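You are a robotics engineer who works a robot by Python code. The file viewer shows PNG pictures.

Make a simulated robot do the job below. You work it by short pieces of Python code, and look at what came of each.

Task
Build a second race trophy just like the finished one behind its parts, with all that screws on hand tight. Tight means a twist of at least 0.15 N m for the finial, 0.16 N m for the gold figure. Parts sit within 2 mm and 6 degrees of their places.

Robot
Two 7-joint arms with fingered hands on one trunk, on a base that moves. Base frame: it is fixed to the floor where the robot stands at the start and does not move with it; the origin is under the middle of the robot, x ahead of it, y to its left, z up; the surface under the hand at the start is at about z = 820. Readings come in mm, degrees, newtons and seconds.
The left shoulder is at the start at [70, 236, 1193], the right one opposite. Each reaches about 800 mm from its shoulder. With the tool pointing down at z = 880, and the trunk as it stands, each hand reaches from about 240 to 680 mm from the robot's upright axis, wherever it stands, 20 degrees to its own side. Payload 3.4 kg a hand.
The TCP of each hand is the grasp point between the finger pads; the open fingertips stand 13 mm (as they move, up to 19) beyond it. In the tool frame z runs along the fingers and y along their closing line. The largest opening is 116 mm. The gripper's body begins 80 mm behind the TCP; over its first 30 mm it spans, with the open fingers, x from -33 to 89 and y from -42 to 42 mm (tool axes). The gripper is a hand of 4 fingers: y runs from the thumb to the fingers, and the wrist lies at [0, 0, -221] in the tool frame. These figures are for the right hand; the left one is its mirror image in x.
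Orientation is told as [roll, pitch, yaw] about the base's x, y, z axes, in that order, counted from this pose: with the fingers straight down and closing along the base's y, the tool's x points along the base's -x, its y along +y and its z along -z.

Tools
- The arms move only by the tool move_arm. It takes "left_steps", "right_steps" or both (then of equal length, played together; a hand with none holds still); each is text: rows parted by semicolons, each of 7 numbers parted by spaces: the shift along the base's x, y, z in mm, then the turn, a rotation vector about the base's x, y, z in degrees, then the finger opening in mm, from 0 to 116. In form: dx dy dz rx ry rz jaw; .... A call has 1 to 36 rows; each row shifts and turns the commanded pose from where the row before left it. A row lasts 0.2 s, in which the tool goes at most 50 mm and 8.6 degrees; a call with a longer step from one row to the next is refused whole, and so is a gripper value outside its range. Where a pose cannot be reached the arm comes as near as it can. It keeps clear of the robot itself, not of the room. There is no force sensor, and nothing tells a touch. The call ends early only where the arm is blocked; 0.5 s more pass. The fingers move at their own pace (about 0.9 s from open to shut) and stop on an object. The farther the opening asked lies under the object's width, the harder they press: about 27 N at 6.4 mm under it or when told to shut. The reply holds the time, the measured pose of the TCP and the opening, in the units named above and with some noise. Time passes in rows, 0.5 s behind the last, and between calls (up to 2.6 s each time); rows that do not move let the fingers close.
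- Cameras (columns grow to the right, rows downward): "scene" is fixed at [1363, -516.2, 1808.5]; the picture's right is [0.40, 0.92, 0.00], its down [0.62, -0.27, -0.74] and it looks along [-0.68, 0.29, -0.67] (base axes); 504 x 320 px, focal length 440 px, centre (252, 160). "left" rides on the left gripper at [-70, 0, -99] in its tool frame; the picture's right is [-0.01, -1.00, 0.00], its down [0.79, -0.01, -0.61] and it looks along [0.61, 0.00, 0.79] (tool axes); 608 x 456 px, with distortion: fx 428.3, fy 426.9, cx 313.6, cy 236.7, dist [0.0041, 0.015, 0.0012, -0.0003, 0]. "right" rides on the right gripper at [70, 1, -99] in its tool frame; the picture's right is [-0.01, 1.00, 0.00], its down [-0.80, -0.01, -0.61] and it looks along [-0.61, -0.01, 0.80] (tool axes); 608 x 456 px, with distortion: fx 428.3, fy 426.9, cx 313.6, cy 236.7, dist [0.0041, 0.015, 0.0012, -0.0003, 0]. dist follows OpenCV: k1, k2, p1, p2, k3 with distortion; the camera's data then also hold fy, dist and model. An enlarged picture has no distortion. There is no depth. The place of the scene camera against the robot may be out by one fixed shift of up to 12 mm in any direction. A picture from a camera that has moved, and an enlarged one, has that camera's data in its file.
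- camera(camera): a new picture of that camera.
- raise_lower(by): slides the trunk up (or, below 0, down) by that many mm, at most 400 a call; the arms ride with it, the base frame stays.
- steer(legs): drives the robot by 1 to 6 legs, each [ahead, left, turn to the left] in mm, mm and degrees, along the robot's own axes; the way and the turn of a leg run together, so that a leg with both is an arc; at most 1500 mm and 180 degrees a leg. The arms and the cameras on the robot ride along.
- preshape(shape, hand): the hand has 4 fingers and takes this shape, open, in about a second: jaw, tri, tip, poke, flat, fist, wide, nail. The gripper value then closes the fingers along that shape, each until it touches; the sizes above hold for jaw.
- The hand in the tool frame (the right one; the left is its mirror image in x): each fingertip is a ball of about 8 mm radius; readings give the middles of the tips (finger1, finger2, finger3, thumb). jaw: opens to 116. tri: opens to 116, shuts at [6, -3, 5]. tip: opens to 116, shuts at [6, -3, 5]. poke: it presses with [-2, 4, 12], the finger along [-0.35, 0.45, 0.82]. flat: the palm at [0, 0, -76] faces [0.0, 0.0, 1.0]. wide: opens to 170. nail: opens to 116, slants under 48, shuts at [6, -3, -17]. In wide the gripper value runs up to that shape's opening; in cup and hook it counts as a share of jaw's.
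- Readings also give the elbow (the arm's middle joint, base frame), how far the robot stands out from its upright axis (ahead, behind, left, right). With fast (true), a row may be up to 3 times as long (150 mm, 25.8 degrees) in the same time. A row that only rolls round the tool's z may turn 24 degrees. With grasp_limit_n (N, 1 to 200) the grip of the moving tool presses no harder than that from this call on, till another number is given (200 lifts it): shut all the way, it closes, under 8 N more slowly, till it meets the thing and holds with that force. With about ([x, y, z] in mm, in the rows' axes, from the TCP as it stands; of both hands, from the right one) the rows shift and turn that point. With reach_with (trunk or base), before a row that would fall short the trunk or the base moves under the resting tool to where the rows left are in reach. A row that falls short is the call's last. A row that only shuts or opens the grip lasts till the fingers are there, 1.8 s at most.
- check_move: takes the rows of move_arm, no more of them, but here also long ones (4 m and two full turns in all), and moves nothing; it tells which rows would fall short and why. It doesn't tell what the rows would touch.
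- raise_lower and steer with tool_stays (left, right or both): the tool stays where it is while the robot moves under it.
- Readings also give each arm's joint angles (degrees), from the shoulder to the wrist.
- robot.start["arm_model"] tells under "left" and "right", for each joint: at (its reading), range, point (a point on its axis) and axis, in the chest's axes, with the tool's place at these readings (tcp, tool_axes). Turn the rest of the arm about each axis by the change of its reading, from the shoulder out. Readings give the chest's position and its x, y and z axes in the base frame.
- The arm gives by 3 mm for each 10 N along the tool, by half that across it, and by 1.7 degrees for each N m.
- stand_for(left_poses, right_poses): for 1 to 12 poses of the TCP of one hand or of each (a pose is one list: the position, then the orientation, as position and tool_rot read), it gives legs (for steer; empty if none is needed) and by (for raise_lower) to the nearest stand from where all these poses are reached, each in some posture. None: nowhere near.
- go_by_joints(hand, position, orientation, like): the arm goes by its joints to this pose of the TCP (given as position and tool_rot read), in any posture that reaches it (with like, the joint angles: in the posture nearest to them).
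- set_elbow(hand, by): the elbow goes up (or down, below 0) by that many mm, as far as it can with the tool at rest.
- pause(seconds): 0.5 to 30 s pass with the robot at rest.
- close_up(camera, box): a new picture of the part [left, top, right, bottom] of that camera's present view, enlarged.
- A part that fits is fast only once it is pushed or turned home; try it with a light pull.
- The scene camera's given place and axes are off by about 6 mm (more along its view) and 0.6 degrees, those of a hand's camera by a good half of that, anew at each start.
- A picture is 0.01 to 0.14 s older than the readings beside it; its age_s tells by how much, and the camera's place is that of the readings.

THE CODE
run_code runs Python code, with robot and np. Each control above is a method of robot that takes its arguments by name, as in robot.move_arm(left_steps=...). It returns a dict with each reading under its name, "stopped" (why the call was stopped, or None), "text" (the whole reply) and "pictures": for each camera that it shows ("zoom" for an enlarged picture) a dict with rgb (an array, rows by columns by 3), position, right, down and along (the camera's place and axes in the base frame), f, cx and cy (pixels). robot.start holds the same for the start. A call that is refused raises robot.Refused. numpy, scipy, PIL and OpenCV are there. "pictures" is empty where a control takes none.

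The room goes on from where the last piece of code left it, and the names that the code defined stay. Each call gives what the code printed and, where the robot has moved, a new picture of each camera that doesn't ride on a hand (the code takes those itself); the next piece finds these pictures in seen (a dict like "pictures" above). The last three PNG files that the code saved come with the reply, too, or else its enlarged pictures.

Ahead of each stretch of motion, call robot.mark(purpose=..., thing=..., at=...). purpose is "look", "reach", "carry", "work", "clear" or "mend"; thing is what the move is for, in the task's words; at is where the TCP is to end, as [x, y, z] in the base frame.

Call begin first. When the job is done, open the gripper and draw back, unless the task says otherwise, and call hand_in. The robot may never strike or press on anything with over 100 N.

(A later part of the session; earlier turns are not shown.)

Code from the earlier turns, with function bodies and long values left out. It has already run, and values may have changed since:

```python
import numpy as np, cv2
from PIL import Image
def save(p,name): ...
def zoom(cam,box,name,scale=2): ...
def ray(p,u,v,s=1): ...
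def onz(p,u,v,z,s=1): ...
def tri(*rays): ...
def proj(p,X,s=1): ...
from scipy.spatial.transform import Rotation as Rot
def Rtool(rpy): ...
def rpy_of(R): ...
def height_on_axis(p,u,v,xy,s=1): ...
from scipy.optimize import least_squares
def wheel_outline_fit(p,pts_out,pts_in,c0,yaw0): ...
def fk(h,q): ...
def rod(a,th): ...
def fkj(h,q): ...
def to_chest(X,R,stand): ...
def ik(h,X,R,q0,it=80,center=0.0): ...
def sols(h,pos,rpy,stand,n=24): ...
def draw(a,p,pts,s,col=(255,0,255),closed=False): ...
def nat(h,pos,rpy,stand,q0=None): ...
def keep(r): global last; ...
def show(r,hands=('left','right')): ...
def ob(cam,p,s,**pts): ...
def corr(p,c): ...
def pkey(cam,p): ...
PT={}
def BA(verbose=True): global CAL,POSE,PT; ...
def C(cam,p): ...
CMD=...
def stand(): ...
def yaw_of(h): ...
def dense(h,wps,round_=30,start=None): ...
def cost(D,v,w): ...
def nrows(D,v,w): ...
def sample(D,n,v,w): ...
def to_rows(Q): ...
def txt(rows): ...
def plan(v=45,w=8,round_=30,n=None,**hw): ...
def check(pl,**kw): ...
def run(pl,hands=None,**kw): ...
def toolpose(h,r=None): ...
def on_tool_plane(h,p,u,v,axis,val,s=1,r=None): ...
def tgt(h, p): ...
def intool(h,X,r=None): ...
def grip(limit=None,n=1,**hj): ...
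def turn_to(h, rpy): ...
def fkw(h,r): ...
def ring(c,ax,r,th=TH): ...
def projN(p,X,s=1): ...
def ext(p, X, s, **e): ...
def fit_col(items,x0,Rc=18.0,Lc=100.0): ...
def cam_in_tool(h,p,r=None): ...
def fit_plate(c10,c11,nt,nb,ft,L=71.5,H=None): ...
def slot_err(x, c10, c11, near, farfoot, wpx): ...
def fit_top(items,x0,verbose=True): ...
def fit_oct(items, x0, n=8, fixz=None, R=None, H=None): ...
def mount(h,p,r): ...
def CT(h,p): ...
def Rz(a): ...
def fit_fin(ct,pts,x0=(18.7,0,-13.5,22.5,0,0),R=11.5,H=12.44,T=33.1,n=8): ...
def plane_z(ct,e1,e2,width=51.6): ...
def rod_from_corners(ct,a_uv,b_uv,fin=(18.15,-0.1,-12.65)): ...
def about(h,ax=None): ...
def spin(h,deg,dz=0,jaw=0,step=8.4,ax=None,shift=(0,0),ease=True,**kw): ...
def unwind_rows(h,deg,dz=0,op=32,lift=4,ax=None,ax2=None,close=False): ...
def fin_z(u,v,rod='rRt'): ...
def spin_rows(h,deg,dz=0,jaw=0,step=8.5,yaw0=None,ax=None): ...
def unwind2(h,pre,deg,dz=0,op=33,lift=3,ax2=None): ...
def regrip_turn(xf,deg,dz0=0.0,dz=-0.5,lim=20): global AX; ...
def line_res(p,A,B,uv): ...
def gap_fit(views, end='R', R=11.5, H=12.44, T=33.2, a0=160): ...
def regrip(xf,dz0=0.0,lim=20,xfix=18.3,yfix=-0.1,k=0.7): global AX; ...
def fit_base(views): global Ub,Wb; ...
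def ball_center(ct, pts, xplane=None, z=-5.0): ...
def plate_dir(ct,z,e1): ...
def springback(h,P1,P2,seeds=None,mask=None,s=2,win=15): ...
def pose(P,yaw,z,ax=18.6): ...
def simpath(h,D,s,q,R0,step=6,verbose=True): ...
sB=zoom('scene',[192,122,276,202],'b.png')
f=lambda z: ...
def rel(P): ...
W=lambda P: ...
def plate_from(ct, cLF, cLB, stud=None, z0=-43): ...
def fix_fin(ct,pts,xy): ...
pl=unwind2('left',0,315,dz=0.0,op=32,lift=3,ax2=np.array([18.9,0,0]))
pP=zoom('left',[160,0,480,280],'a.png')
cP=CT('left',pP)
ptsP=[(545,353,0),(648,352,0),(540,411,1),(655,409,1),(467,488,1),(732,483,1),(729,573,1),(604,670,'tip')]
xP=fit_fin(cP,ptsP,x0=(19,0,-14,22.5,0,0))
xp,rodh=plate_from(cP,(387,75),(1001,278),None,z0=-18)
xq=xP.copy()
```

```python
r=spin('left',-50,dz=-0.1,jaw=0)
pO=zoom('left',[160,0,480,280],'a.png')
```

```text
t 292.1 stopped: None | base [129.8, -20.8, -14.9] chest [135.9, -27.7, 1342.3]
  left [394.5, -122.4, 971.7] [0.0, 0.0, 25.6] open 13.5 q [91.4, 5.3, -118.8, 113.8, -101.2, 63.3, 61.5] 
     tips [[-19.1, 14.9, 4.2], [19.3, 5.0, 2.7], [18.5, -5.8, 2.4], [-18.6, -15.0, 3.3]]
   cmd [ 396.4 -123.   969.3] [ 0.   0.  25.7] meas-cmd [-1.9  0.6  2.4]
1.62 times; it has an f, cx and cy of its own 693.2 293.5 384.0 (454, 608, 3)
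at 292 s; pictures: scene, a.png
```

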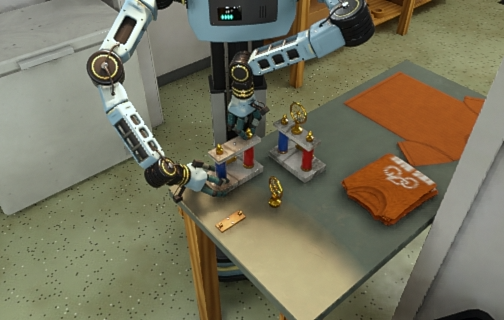

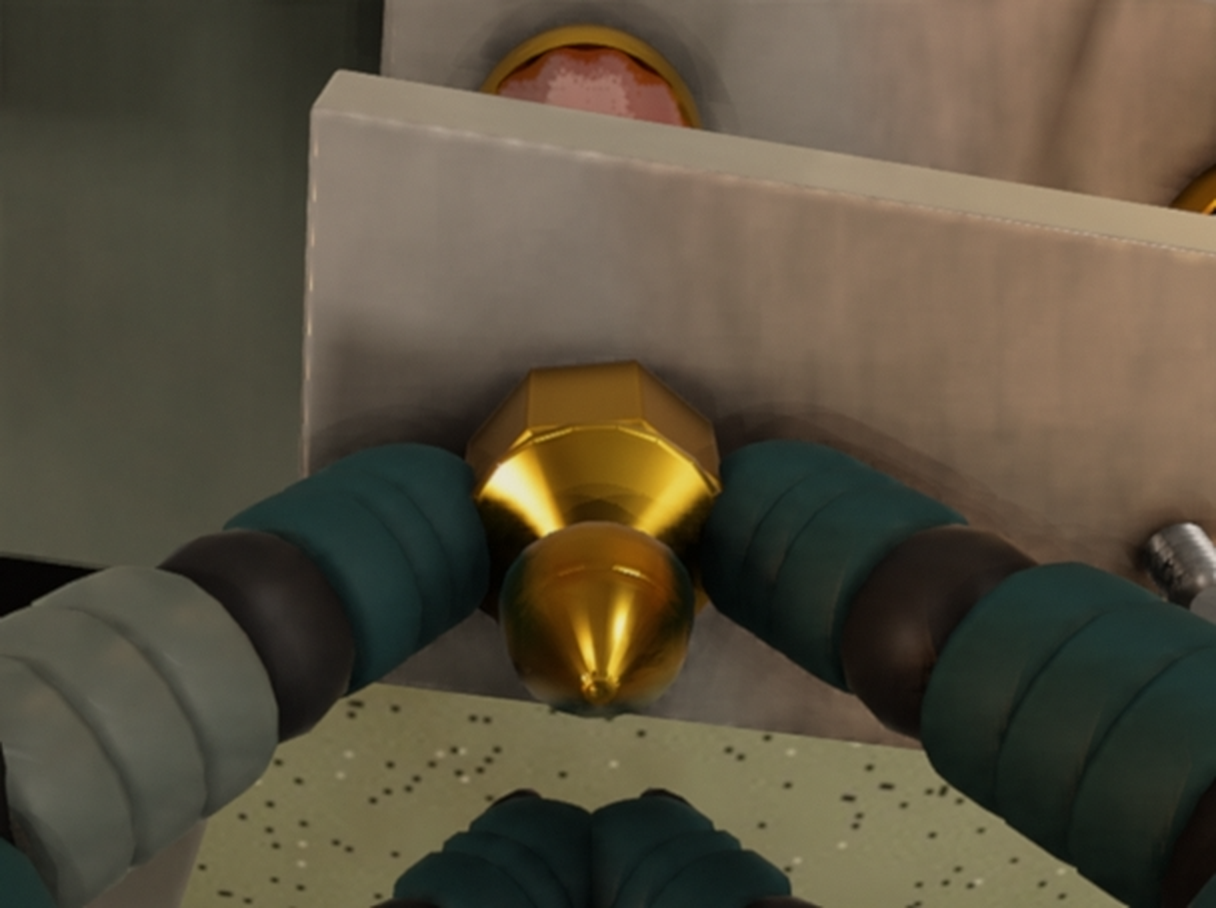

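```python
cO=CT('left',pO); ptsO=[(531,371,0),(636,361,0),(529,430,1),(641,419,1),(711,424,0),(597,686,'tip')]
xO=fit_fin(cO,ptsO,x0=(19,0,-14,26,0,0)); dO=plate_dir(cO,xO[2],[(1214,253),(312,108)]); print(dO,(xO[3]-dO)%45)
AX=np.array([18.7,0,0])
rows=np.vstack([[[0,0,0,0,0,0,0]]*2,spin_rows('left',-25,0,jaw=0,step=6.5)])
r=run({'left':rows},grasp_limit_n=200)
pO=zoom('left',[160,0,480,280],'a.png')
```

```text
finial bottom xyz, corner, tilt x,y [ 18.22  -0.11 -14.36  27.69  -0.2    0.17] rms 0.06
81.43739906964602 36.25261563447967
t 294.0 stopped: None | base [129.8, -20.8, -14.9] chest [135.8, -27.2, 1342.8]
  left [393.7, -115.7, 971.5] [0.1, 0.3, 1.0] open 13.2 q [93.5, 5.2, -120.7, 115.3, -100.6, 61.2, 37.9] 
     tips [[-19.1, 14.9, 4.2], [19.3, 5.0, 2.7], [18.5, -5.8, 2.4], [-18.6, -15.0, 3.3]]
   cmd left [ 394.6 -115.2  969.3] [-0.   0.   0.7] meas-cmd [-0.9 -0.5  2.2]
1.62 times; it has an f, cx and cy of its own 693.2 293.5 384.0 (454, 608, 3)
at 294 s; pictures: scene, a.png
```

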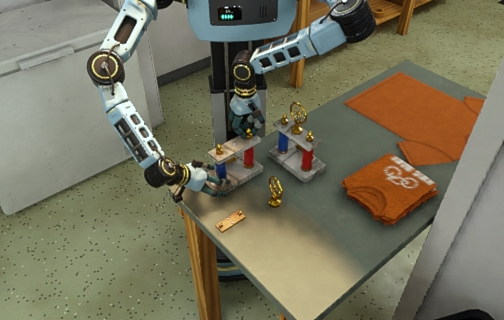

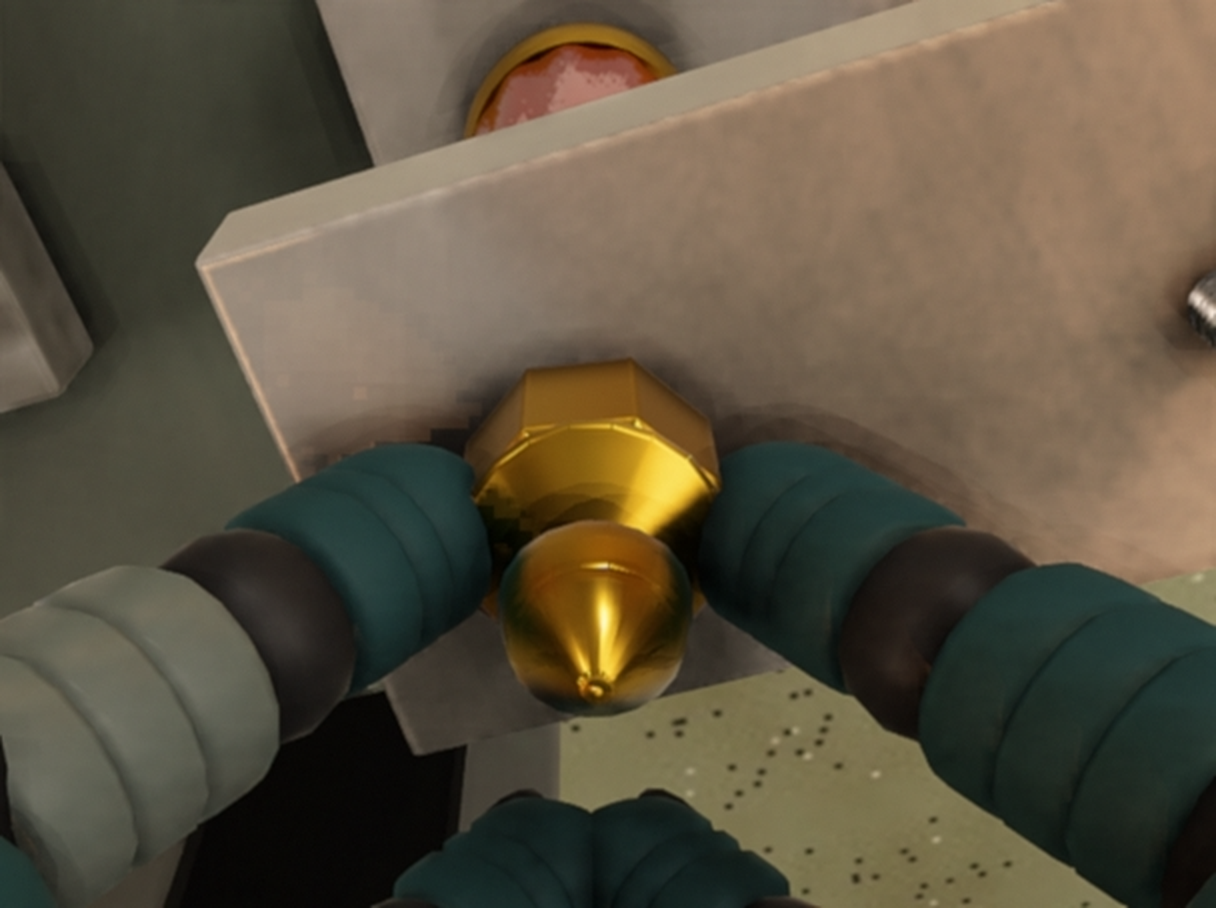

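```python
cO=CT('left',pO); ptsO=[(527,370,0),(632,358,0),(523,428,1),(637,416,1),(709,419,0),(595,686,'tip')]
xO=fit_fin(cO,ptsO,x0=(19,0,-14,26,0,0)); dO=plate_dir(cO,xO[2],[(1062,1),(197,266)]); print(dO,(xO[3]-dO)%45)
r=spin('left',-20,dz=0,jaw=0,step=6.7)
pO=zoom('left',[160,0,480,280],'a.png')
```

```text
finial bottom xyz, corner, tilt x,y [ 18.76   0.03 -13.55  28.9   -0.24   0.21] rms 0.057
106.02745254319687 12.871726346683971
t 295.4 stopped: None | base [129.8, -20.8, -14.9] chest [135.1, -27.2, 1342.3]
  left [393.9, -108.1, 971.3] [0.0, 0.2, -19.0] open 13.2 q [94.8, 5.7, -121.9, 116.5, -100.4, 59.9, 18.1] 
     tips [[-19.0, 15.3, 3.6], [19.3, 5.0, 2.7], [18.5, -5.8, 2.4], [-18.6, -15.0, 3.3]]
   cmd [ 395.6 -108.7  969.3] [  0.    0.  -19.3] meas-cmd [-1.7  0.6  2. ]
1.62 times; it has an f, cx and cy of its own 693.2 293.5 384.0 (454, 608, 3)
at 295 s; pictures: scene, a.png
```

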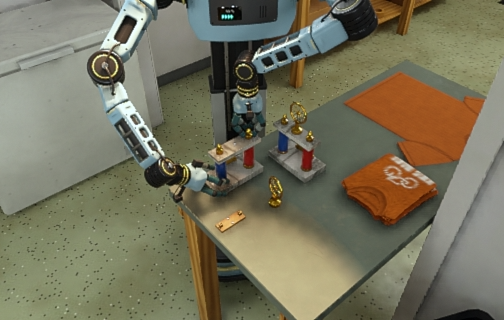

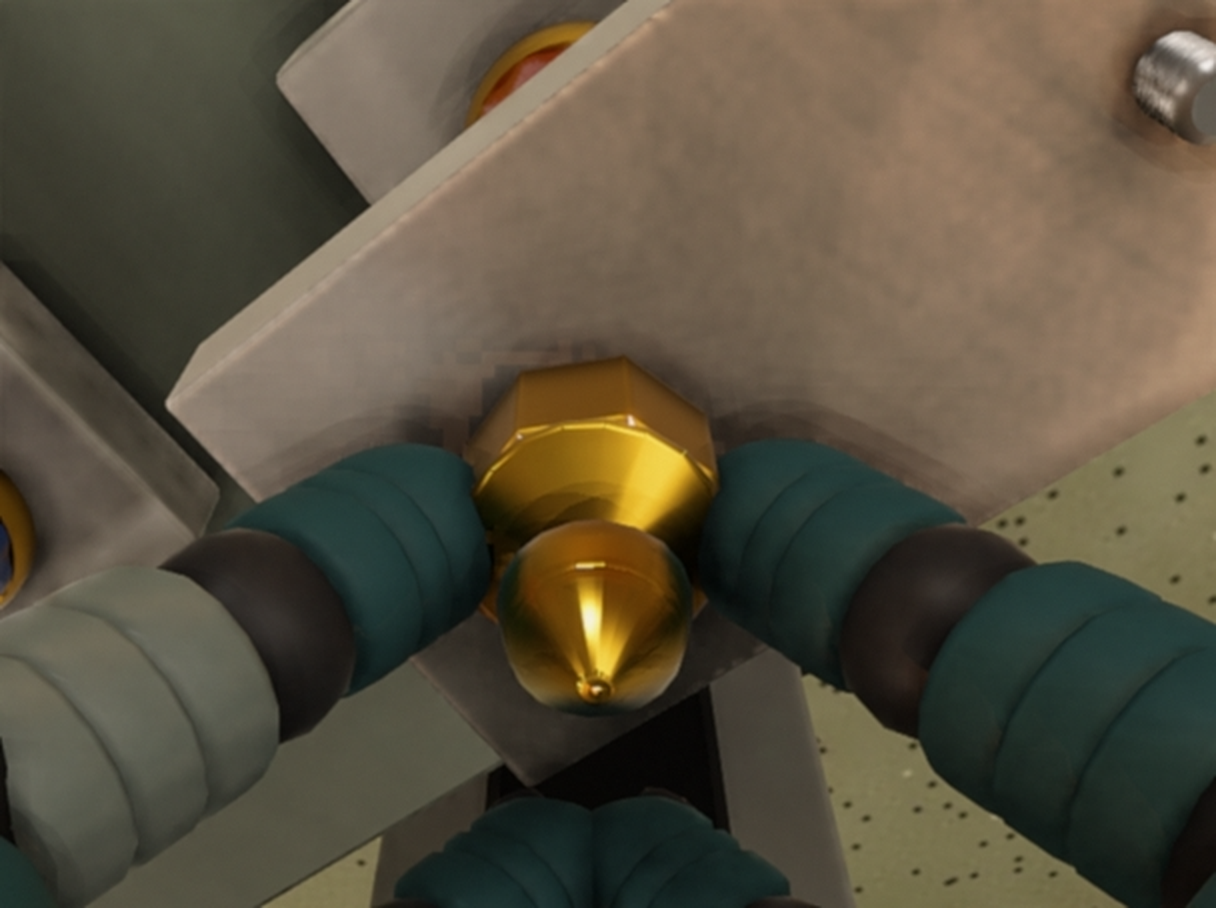

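```python
cO=CT('left',pO); ptsO=[(520,373,0),(625,356,0),(516,431,1),(631,414,1),(706,414,0),(594,688,'tip')]
xO=fit_fin(cO,ptsO,x0=(19,0,-14,30,0,0)); dO=plate_dir(cO,xO[2],[(668,1),(166,407)]); print(dO,(xO[3]-dO)%45)
r=spin('left',-16,dz=0,jaw=0,step=5.5)
pO=zoom('left',[160,0,480,280],'a.png')
```

```text
finial bottom xyz, corner, tilt x,y [ 19.14   0.15 -12.61  31.38  -0.12   0.36] rms 0.076
126.31451698302052 40.062941490480355
t 296.9 stopped: None | base [129.8, -20.8, -14.9] chest [133.9, -27.2, 1347.5]
  left [397.1, -103.0, 972.0] [0.2, 0.2, -34.9] open 13.2 q [95.9, 5.8, -123.5, 116.8, -100.2, 58.3, 2.3] 
     tips [[-19.7, 15.1, 3.7], [19.3, 5.0, 2.7], [18.5, -5.8, 2.4], [-18.6, -15.0, 3.3]]
   cmd [ 398.  -104.1  969.3] [  0.    0.  -35.3] meas-cmd [-0.9  1.1  2.7]
1.62 times; it has an f, cx and cy of its own 693.2 293.5 384.0 (454, 608, 3)
at 297 s; pictures: scene, a.png
```

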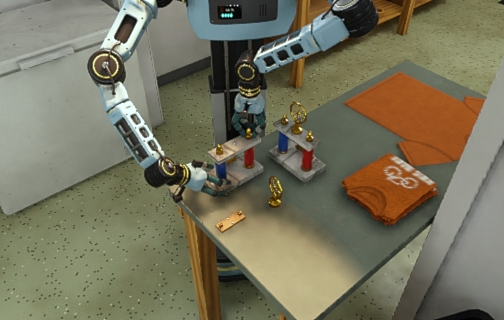

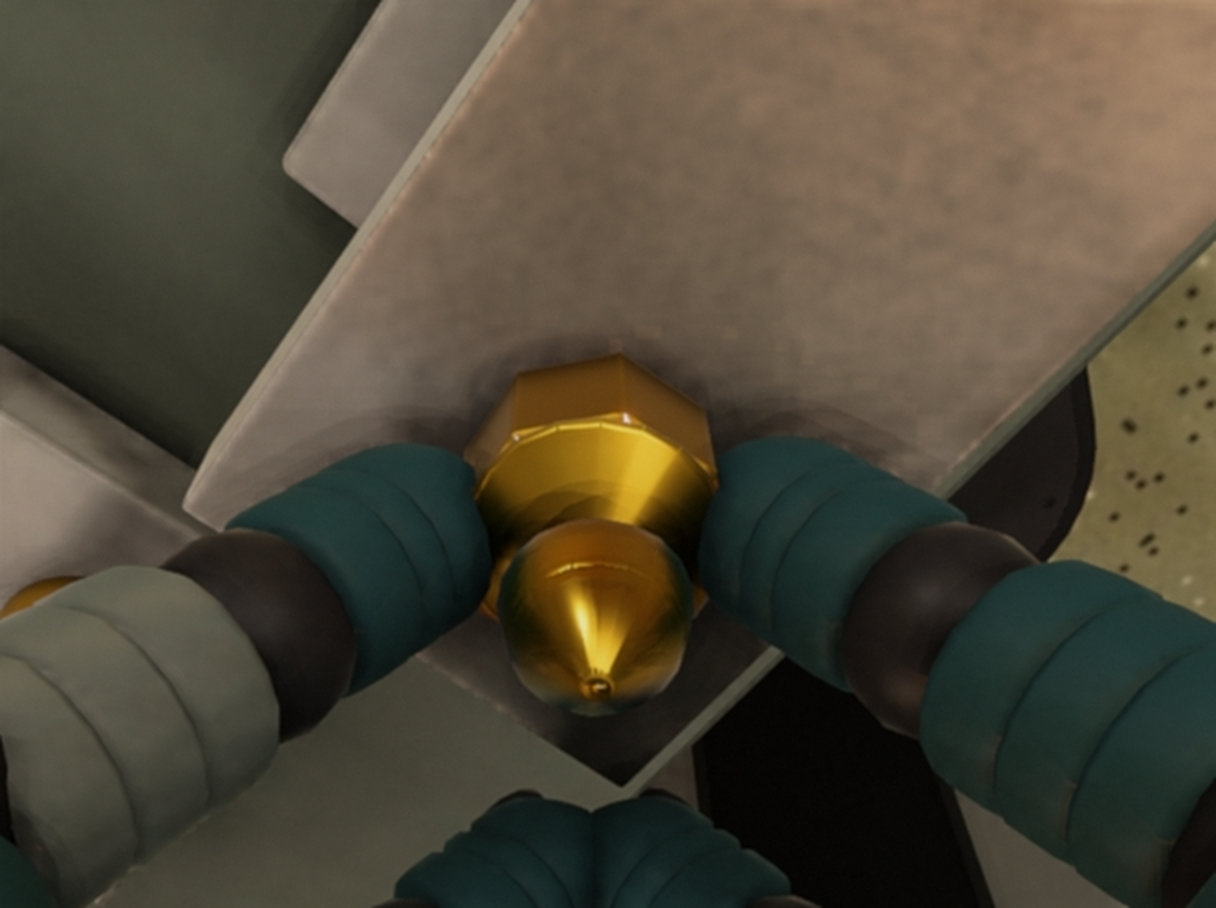

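```python
cO=CT('left',pO); ptsO=[(517,374,0),(621,353,0),(512,433,1),(626,412,1),(704,409,0),(597,686,'tip')]
xO=fit_fin(cO,ptsO,x0=(19,0,-14,30,0,0)); dO=plate_dir(cO,xO[2],[(531,2),(184,508)]); print(dO,(xO[3]-dO)%45)
r=spin('left',-14,dz=0,jaw=0,step=4.8)
pO=zoom('left',[160,0,480,280],'a.png')
```

```text
finial bottom xyz, corner, tilt x,y [ 19.13   0.08 -12.94  33.52   0.05   0.22] rms 0.048
141.43571666542437 27.08620279839242
t 298.3 stopped: None | base [129.8, -20.8, -14.9] chest [134.0, -27.1, 1347.5]
  left [399.6, -99.9, 972.8] [0.3, 0.3, -49.0] open 13.1 q [96.9, 6.1, -124.3, 117.3, -100.0, 57.5, -12.1] 
     tips [[-18.6, 15.8, 4.0], [19.3, 5.0, 2.7], [18.5, -5.8, 2.4], [-18.6, -15.0, 3.3]]
   cmd [ 401.1 -100.7  969.3] [  0.    0.  -49.3] meas-cmd [-1.5  0.8  3.5]
1.62 times; it has an f, cx and cy of its own 693.2 293.5 384.0 (454, 608, 3)
at 298 s; pictures: scene, a.png
```

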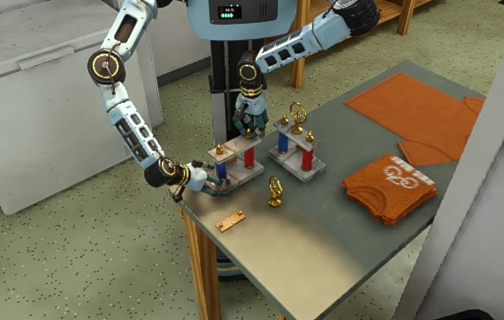

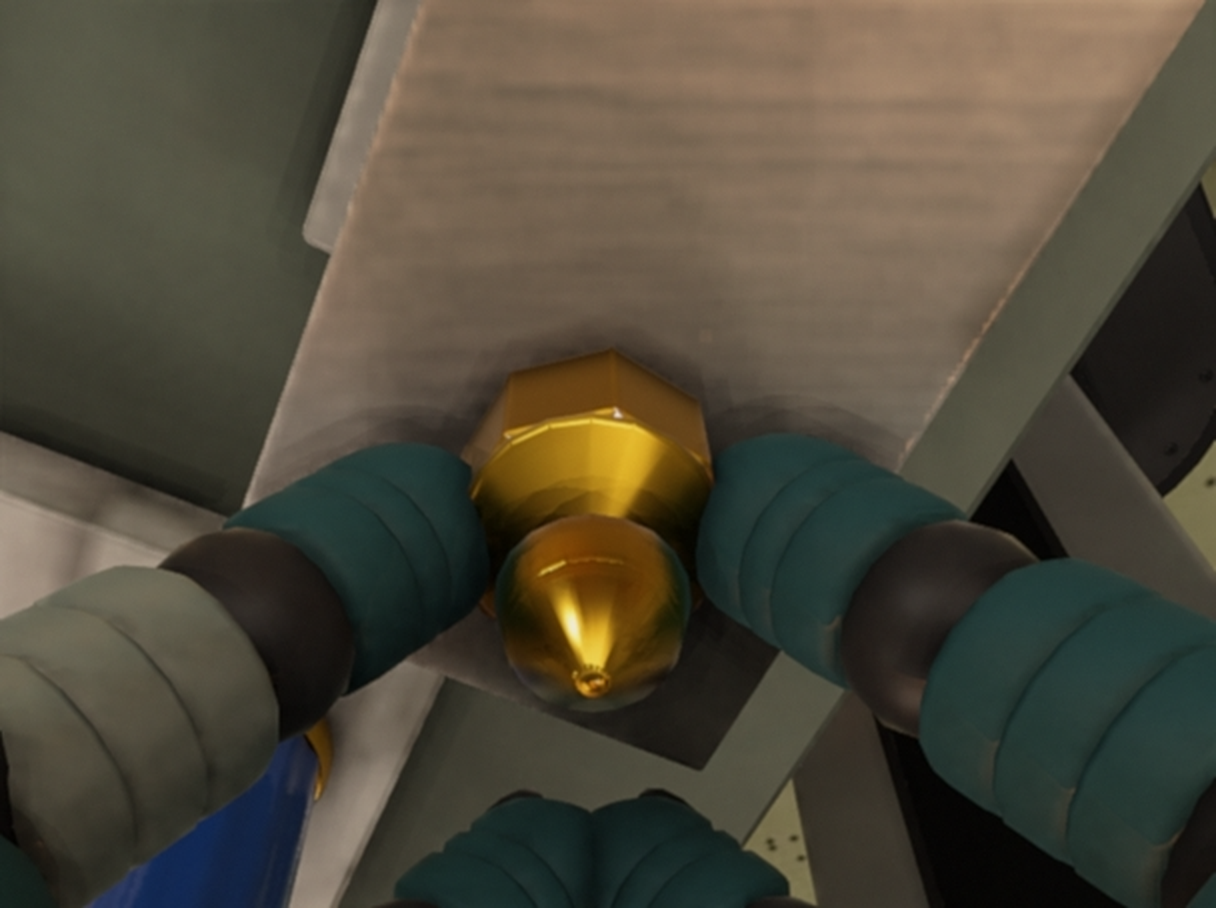

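```python
cO=CT('left',pO); ptsO=[(511,375,0),(612,349,0),(505,435,1),(618,409,1),(700,401,0),(592,682,'tip')]
xO=fit_fin(cO,ptsO,x0=(19,0,-14,35,0,0)); dO=plate_dir(cO,xO[2],[(421,2),(246,500)]); print(dO,(xO[3]-dO)%45)
zb=[0,0,608,456]
L1=[robot.close_up(camera='left',box=zb)['pictures']['zoom'] for i in range(4)]
m1=np.mean([p['rgb'] for p in L1],0).astype(np.uint8); Image.fromarray(m1).resize((1216,m1.shape[0]*2),Image.LANCZOS).save('a.png')
```

```text
finial bottom xyz, corner, tilt x,y [ 19.07   0.12 -13.74  36.45  -0.37  -0.1 ] rms 0.079
154.95827381894279 16.492610956330736
at 298 s; pictures: a.png
```

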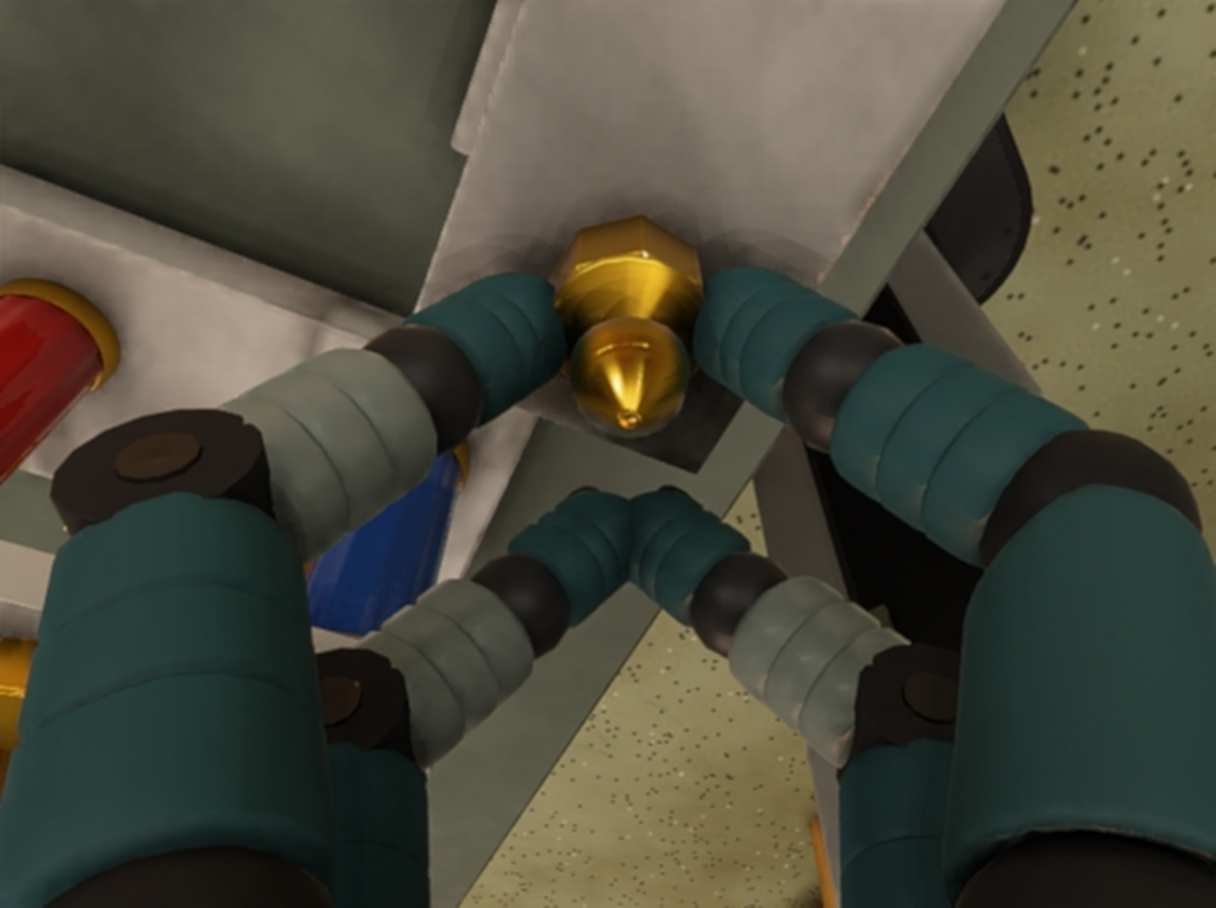

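```python
robot.mark(purpose='clear',thing='finial',at=[401,-101,969])
grip(None,1,left=31)
L2=[robot.close_up(camera='left',box=zb)['pictures']['zoom'] for i in range(4)]
x=springback('left',L1,L2,[(1110,90),(1160,170),(1100,200),(1170,260),(1080,330),(1150,350),(1170,50),(660,720),(690,780),(620,800),(740,840),(580,860),(680,870)],win=21)
print('torque',x[2]/1.7)
pG=zoom('left',[160,0,480,280],'a.png')
```

```text
t 300.7 stopped: None | base [129.8, -20.8, -14.9] chest [133.9, -27.3, 1346.4]
  left [400.9, -99.5, 973.3] [0.2, 0.1, -49.7] open 31.6 q [97.0, 6.0, -124.2, 117.4, -100.2, 57.4, -12.3] 
     tips [[-19.5, 24.0, 3.9], [18.9, 22.9, 4.7], [18.6, -23.2, 5.6], [-18.5, -22.8, 3.2]]
   cmd left [ 401.1 -100.7  969.3] [  0.    0.  -49.3] meas-cmd [-0.2  1.2  4. ]
flow [[0.6000000238418579, -0.20000000298023224], [1.2000000476837158, -0.5], [1.2999999523162842, -0.20000000298023224], [1.600000023841858, -0.5], [1.899999976158142, -0.20000000298023224], [2.0999999046325684, -0.4000000059604645], [0.5, -0.4000000059604645], [3.299999952316284, 1.899999976158142], [3.5, 1.899999976158142], [3.5, 2.0999999046325684], [3.799999952316284, 1.7999999523162842], [3.700000047683716, 2.4000000953674316], [3.799999952316284, 2.200000047683716]]
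hand turned (hand axes, deg) [-0.07 -0.26 -0.55] rms px 0.04
torque -0.32588503663846496
1.62 times; it has an f, cx and cy of its own 693.2 293.5 384.0 (454, 608, 3)
at 301 s; pictures: scene, a.png
```

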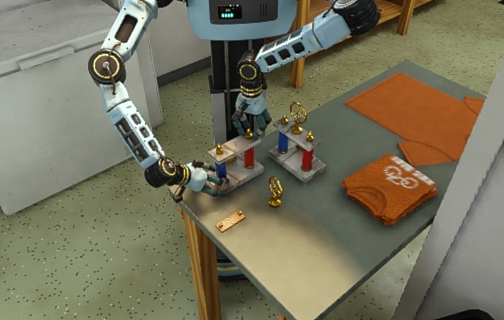

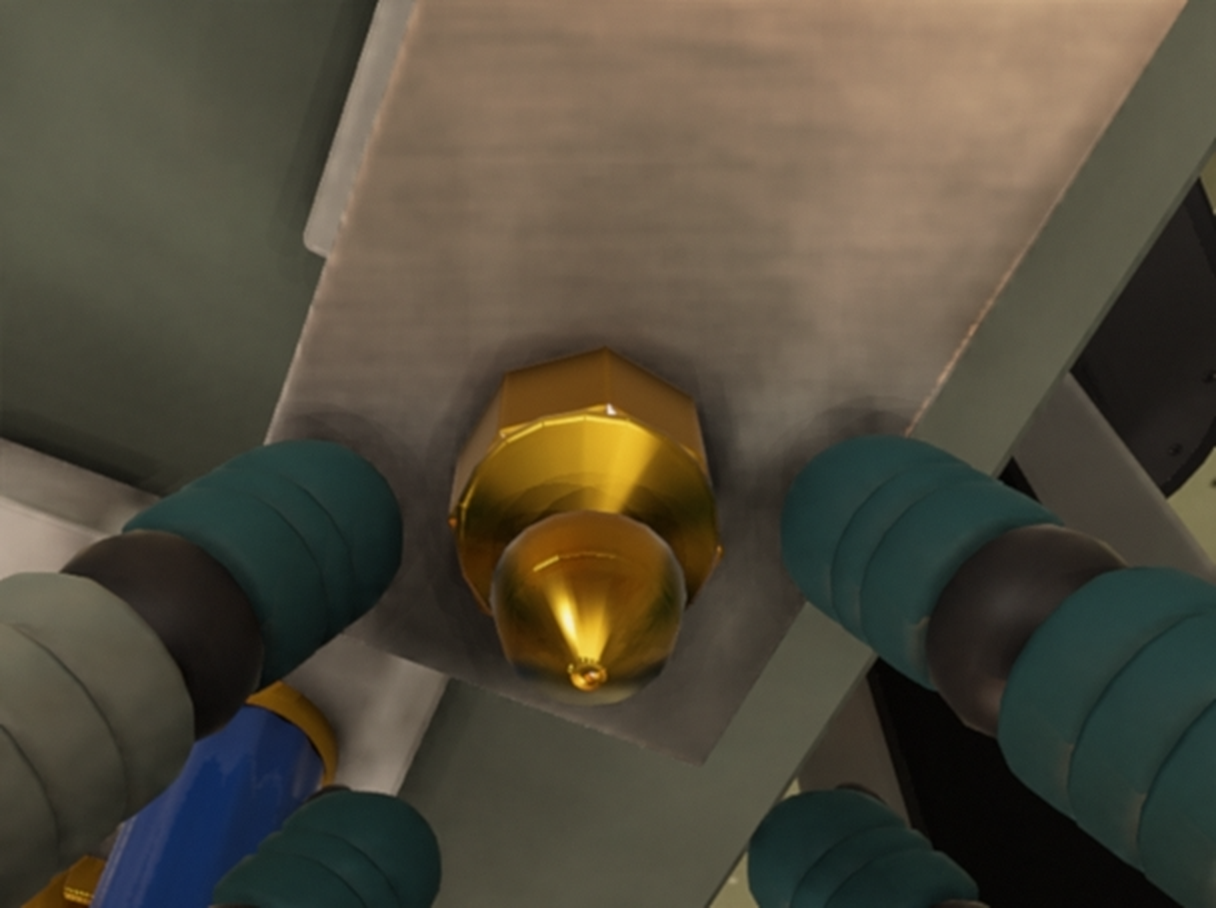

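```python
sF=zoom('scene',[245,168,315,212],'a.png')
sM=zoom('scene',[265,96,335,140],'b.png')
sT=zoom('scene',[192,112,276,192],'c.png')
```

```text
7.20 times; it has an f, cx and cy of its own 3165.1 50.4 -56.0 (320, 504, 3)
7.20 times; it has an f, cx and cy of its own 3165.1 -93.6 462.4 (320, 504, 3)
4.00 times; it has an f, cx and cy of its own 1758.4 324.0 192.0 (320, 504, 3)
at 301 s; pictures: a.png, b.png, c.png
```

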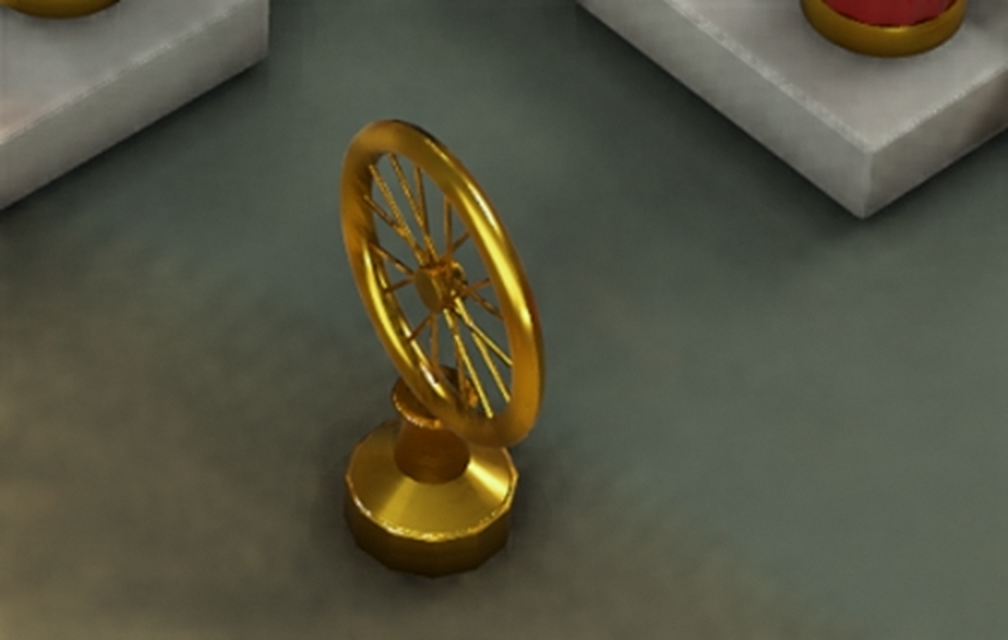

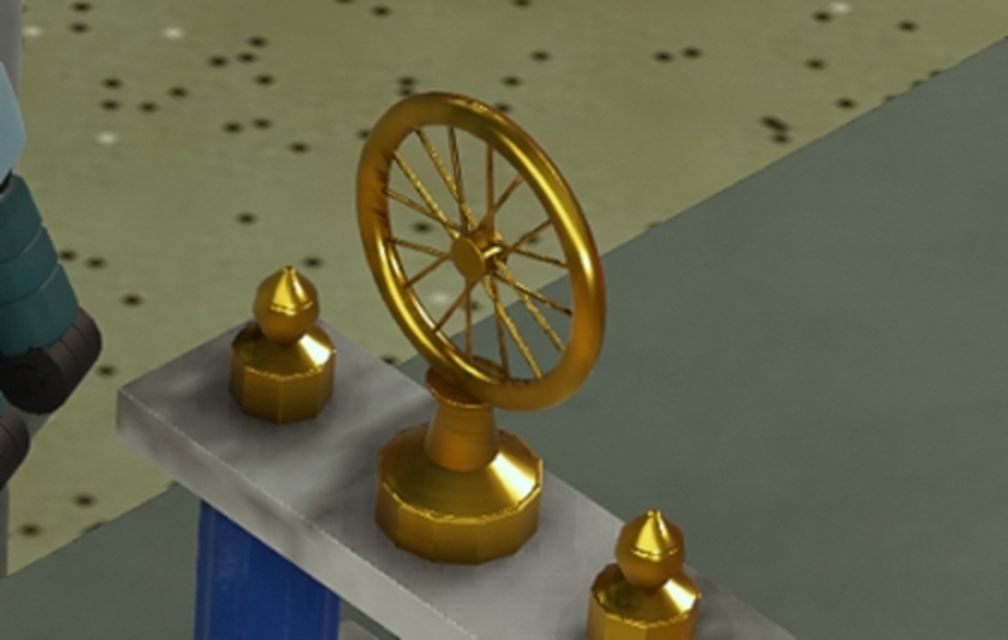

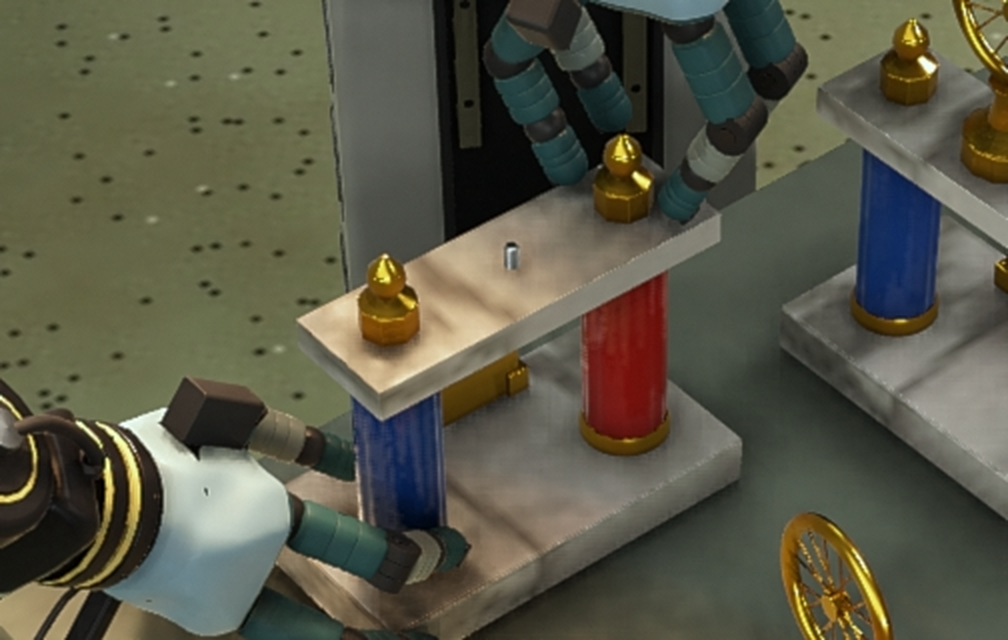

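```python
def fit_wheel(p,ext,foot,zb,x0,rt=3.5):
    t=np.linspace(0,2*np.pi,720)
    def res(x):
        c=np.array([x[0],x[1],zb+x[4]]); e=Rz(x[2])@np.array([1.,0,0])
        X=c+x[3]*(np.cos(t)[:,None]*e+np.sin(t)[:,None]*np.array([0,0,1.]))
        uv,z=projN(p,X,2); rr=rt*2*p['f']/z
        out=[(uv[:,0]-rr).min()-ext[0],(uv[:,0]+rr).max()-ext[1],(uv[:,1]-rr).min()-ext[2],(uv[:,1]+rr).max()-ext[3]]
        F=np.c_[x[0]+17.9*np.cos(t),x[1]+17.9*np.sin(t),np.full(720,zb)]; uf,_=projN(p,F,2)
        out+=[(uf[:,0].min()+uf[:,0].max())/2-foot[0],uf[:,1].max()-foot[1]]
        return out
    r=least_squares(res,x0); print('wheel x,y,yaw,R,h',r.x.round(2),'res',r.fun.round(1)); return r.x
wF=fit_wheel(C('scene',sF),(340,545,119,447),(429,575),819.7,[577,-99,-3,30.5,70])
wM=fit_wheel(C('scene',sM),(357,606,91,410),(458,562),956.8,[445,33,17,30.5,70])
print('model axis',np.degrees(np.arctan2(*(PT['mtFB']-PT['mtNB'])[[1,0]])))
cs=C('scene',sT); print('stud',onz(cs,511,245,966.7,2).round(1),'finials',onz(cs,386,256,989.8,2).round(1),onz(cs,622,135,989.8,2).round(1))
print('before', onz(C('scene',sB),507,165,966.7,2).round(1))
```

```text
wheel x,y,yaw,R,h [575.97 -98.72   7.02  31.65  67.86] res [-0.1 -0.1 -0.  -0.   0.1  0. ]
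wheel x,y,yaw,R,h [443.16  34.97  16.32  31.76  68.14] res [ 0.2  0.2  0.   0.  -0.5 -0. ]
model axis 16.107191382143732
stud [ 429.4 -165.2  966.7] finials [ 443.2 -218.3  989.8] [ 412.4 -113.1  989.8]
before [ 428.8 -166.6  966.7]
at 301 s; pictures: none, as the robot has not moved
```

```python
p0=CMD['left']['p']; y0=yaw_of('left'); Tf=np.array([577.0,-99.6,950])
wps=[(p0+[0,0,52],4,33),((520,-100,1025),36,36),(Tf+[0,0,28],7-y0,36),(Tf,7-y0,36)]
pl=plan(v=38,w=8,round_=[14,50,15],left=wps); check(pl); print(pl['left'].round(1))
```

```text
{'left': 10} every row is in reach
left fingertips at the last pose, as now bent (base frame): [[591.0, -73.0, 949.0], [554.0, -79.0, 948.0], [559.0, -124.0, 948.0], [597.0, -120.0, 949.0]]
[[  0.    0.   18.5   0.    0.    1.4  31.7]
 [  7.4   0.   32.7   0.    0.    4.5  33.1]
 [ 28.6   0.2   2.    0.    0.    7.8  33.9]
 [ 28.9   0.2   0.9   0.    0.    7.8  34.6]
 [ 28.3   0.2  -0.7   0.    0.    7.8  35.3]
 [ 26.4   0.2  -5.8   0.    0.    7.8  35.8]
 [ 24.    0.2 -12.4   0.    0.    7.8  36. ]
 [ 21.9   0.2 -17.9   0.    0.    7.8  36. ]
 [ 10.4   0.1 -23.6   0.    0.    3.7  36. ]
 [  0.    0.  -12.9   0.    0.    0.   36. ]]
at 301 s; pictures: scene
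```

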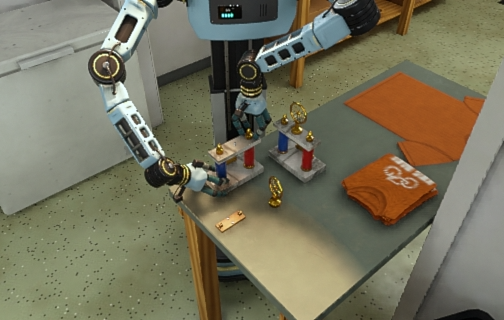

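```python
robot.mark(purpose='reach',thing='gold figure',at=[577,-100,950])
r=run(pl)
pW=zoom('left',[150,0,490,255],'a.png')
sW=zoom('scene',[245,150,315,212],'b.png')
```

```text
t 303.3 stopped: None | base [129.8, -20.8, -14.9] chest [134.7, -26.8, 1339.2]
  left [575.4, -99.6, 953.9] [-0.1, 0.3, 6.9] open 35.9 q [92.4, 14.9, -122.5, 89.3, -86.8, 58.1, 4.6] 
     tips [[-18.6, 24.6, 4.5], [18.8, 24.2, 4.8], [19.5, -25.7, 4.5], [-18.7, -26.6, 3.8]]
   cmd left [577.  -99.6 950. ] [0. 0. 7.] meas-cmd [-1.6  0.   3.9]
1.78 times; it has an f, cx and cy of its own 761.2 292.5 421.7 (454, 608, 3)
5.16 times; it has an f, cx and cy of its own 2268.9 107.5 51.6 (320, 504, 3)
at 303 s; pictures: scene, a.png, b.png
```

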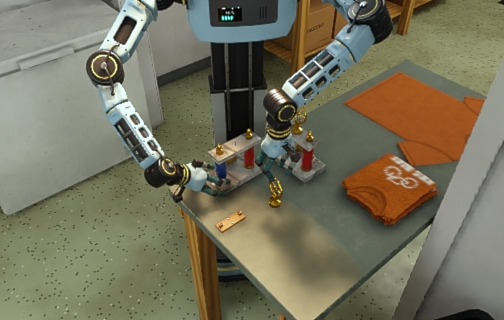

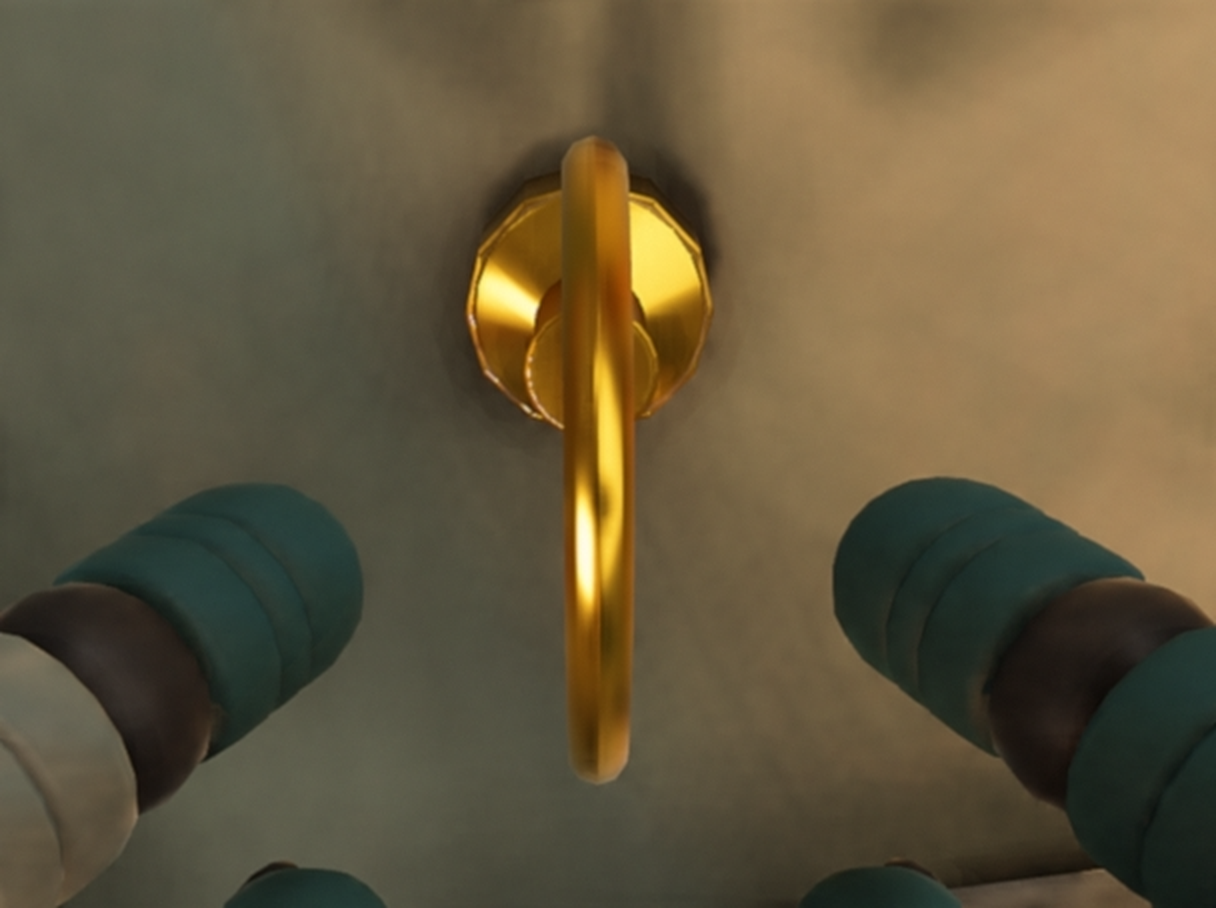

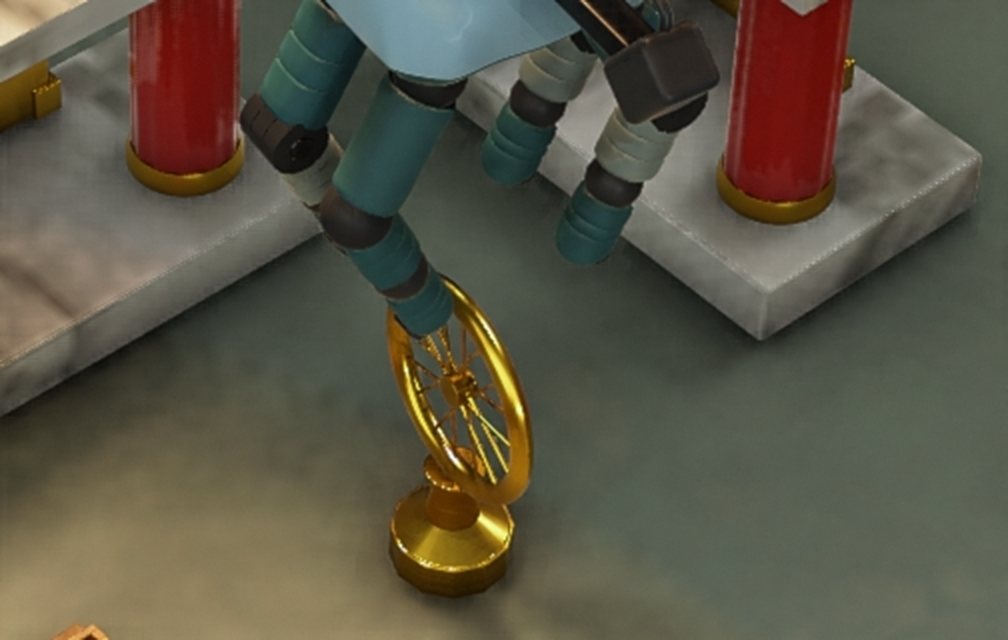

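```python
FIG=dict(R=31.7,rt=3.3,h=68.0,Rf=18.3,H=12.0)
def fit_fig(ct,top,bot,corners,x0,free=(),upright=True,mid=(),s=2):
    t=np.linspace(0,2*np.pi,1440); keys=list(free)
    def res(x):
        G=dict(FIG); G.update({k:x[6+i] for i,k in enumerate(keys)})
        Rm=Rot.from_rotvec([x[4],x[5],0],degrees=True).as_matrix()@Rz(x[3])
        X=np.c_[G['R']*np.cos(t),0*t,G['h']+G['R']*np.sin(t)]@Rm.T+x[:3]
        uv,z=projN(ct,X,s); k=s*ct['f']/z; rr=G['rt']*k*np.sqrt(1+((uv[:,1]/s-ct['cy'])/ct['f'])**2); out=[]
        if top is not None: i=np.argmin(uv[:,1]-rr); out+=[(uv[i,0]-top[0])/k[i],(uv[i,1]-rr[i]-top[1])/k[i]]
        if bot is not None: i=np.argmax(uv[:,1]+rr); out+=[(uv[i,0]-bot[0])/k[i],(uv[i,1]+rr[i]-bot[1])/k[i]]
        for (u,v) in mid:
            up=np.where(np.sin(t)+0.4*np.cos(t)>0.2)[0]; i=up[np.argmin(abs(uv[up,1]-v))]; out.append((uv[i,0]-u)/k[i])
        a=np.arange(12)*np.pi/6
        for u,v,lv in corners:
            uv2,z2=projN(ct,np.c_[G['Rf']*np.cos(a),G['Rf']*np.sin(a),np.full(12,lv*G['H'])]@Rm.T+x[:3],s); i=np.argmin(np.linalg.norm(uv2-[u,v],axis=1)); out+=list((uv2[i]-[u,v])/s/ct['f']*z2[i])
        w=5 if upright else 0.002
        return out+[x[4]*w,x[5]*w]
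    r=least_squares(res,np.r_[x0,[FIG[k] for k in keys]],diff_step=None,x_scale=1.0); print('figure bottom xyz,yaw,tilts',r.x.round(2),keys,'rms',np.sqrt(np.mean(r.fun**2)).round(3)); return r.x
cW=CT('left',pW)
cor=[(466,315,1),(714,311,1),(527,179,0),(651,176,0),(484,373,1),(700,369,1),(477,250,1),(699,245,1)]
xW=fit_fig(cW,(594,136),(599,783),cor,[0,0,-134,0,0,0])
xW=fit_fig(cW,(594,136),(599,783),cor,[0,0,-134,0,0,0],free=('Rf','H'))
xW=fit_fig(cW,(594,136),(599,783),cor,[0,0,-134,0,0,0],free=('Rf','H','R'))
print('tube dia',(635-564)/2/cW['f']*np.linalg.norm(np.array([22,0,-42])-cW['position']), cW['position'])
```

```text
figure bottom xyz,yaw,tilts [   1.15   -1.02 -133.14    0.9     0.01   -0.02] [] rms 0.333
figure bottom xyz,yaw,tilts [   1.58   -1.01 -131.29    0.9     0.     -0.     17.94   10.79] ['Rf', 'H'] rms 0.196
figure bottom xyz,yaw,tilts [   1.97   -0.99 -130.27    0.9     0.      0.     17.82   11.     31.46] ['Rf', 'H', 'R'] rms 0.194
tube dia 7.029086261488938 [ 72.5    1.45 100.  ]
at 303 s; pictures: none, as the robot has not moved
```

```python
y0=yaw_of('left'); d=Rz(y0)@np.array([1.9,-0.8,0]); T=CMD['left']['p']+d+[0,0,-35.8]
robot.mark(purpose='reach',thing='gold figure',at=[float(v) for v in T.round(0)])
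pl=plan(v=14,w=6,round_=8,left=[(T+[0,0,18],0.9,26),(T,0.9,17)])
r=run(pl)
pW=zoom('left',[150,0,490,300],'a.png')
sW=zoom('scene',[245,160,315,212],'b.png')
```

```text
t 305.0 stopped: None | base [129.8, -20.8, -14.9] chest [134.5, -27.0, 1339.1]
  left [576.8, -100.8, 917.1] [0.2, 0.0, 7.8] open 16.3 q [87.5, 12.5, -124.0, 83.8, -88.8, 55.4, 4.4] 
     tips [[-18.7, 16.0, 4.4], [18.7, 16.8, 4.7], [18.2, -17.9, 4.2], [-19.0, -17.8, 5.7]]
   cmd left [ 579.  -100.2  914.2] [0.  0.  7.9] meas-cmd [-2.2 -0.6  2.9]
1.51 times; it has an f, cx and cy of its own 647.0 294.1 358.4 (454, 608, 3)
6.15 times; it has an f, cx and cy of its own 2705.2 79.7 0.0 (320, 504, 3)
at 305 s; pictures: scene, a.png, b.png
```

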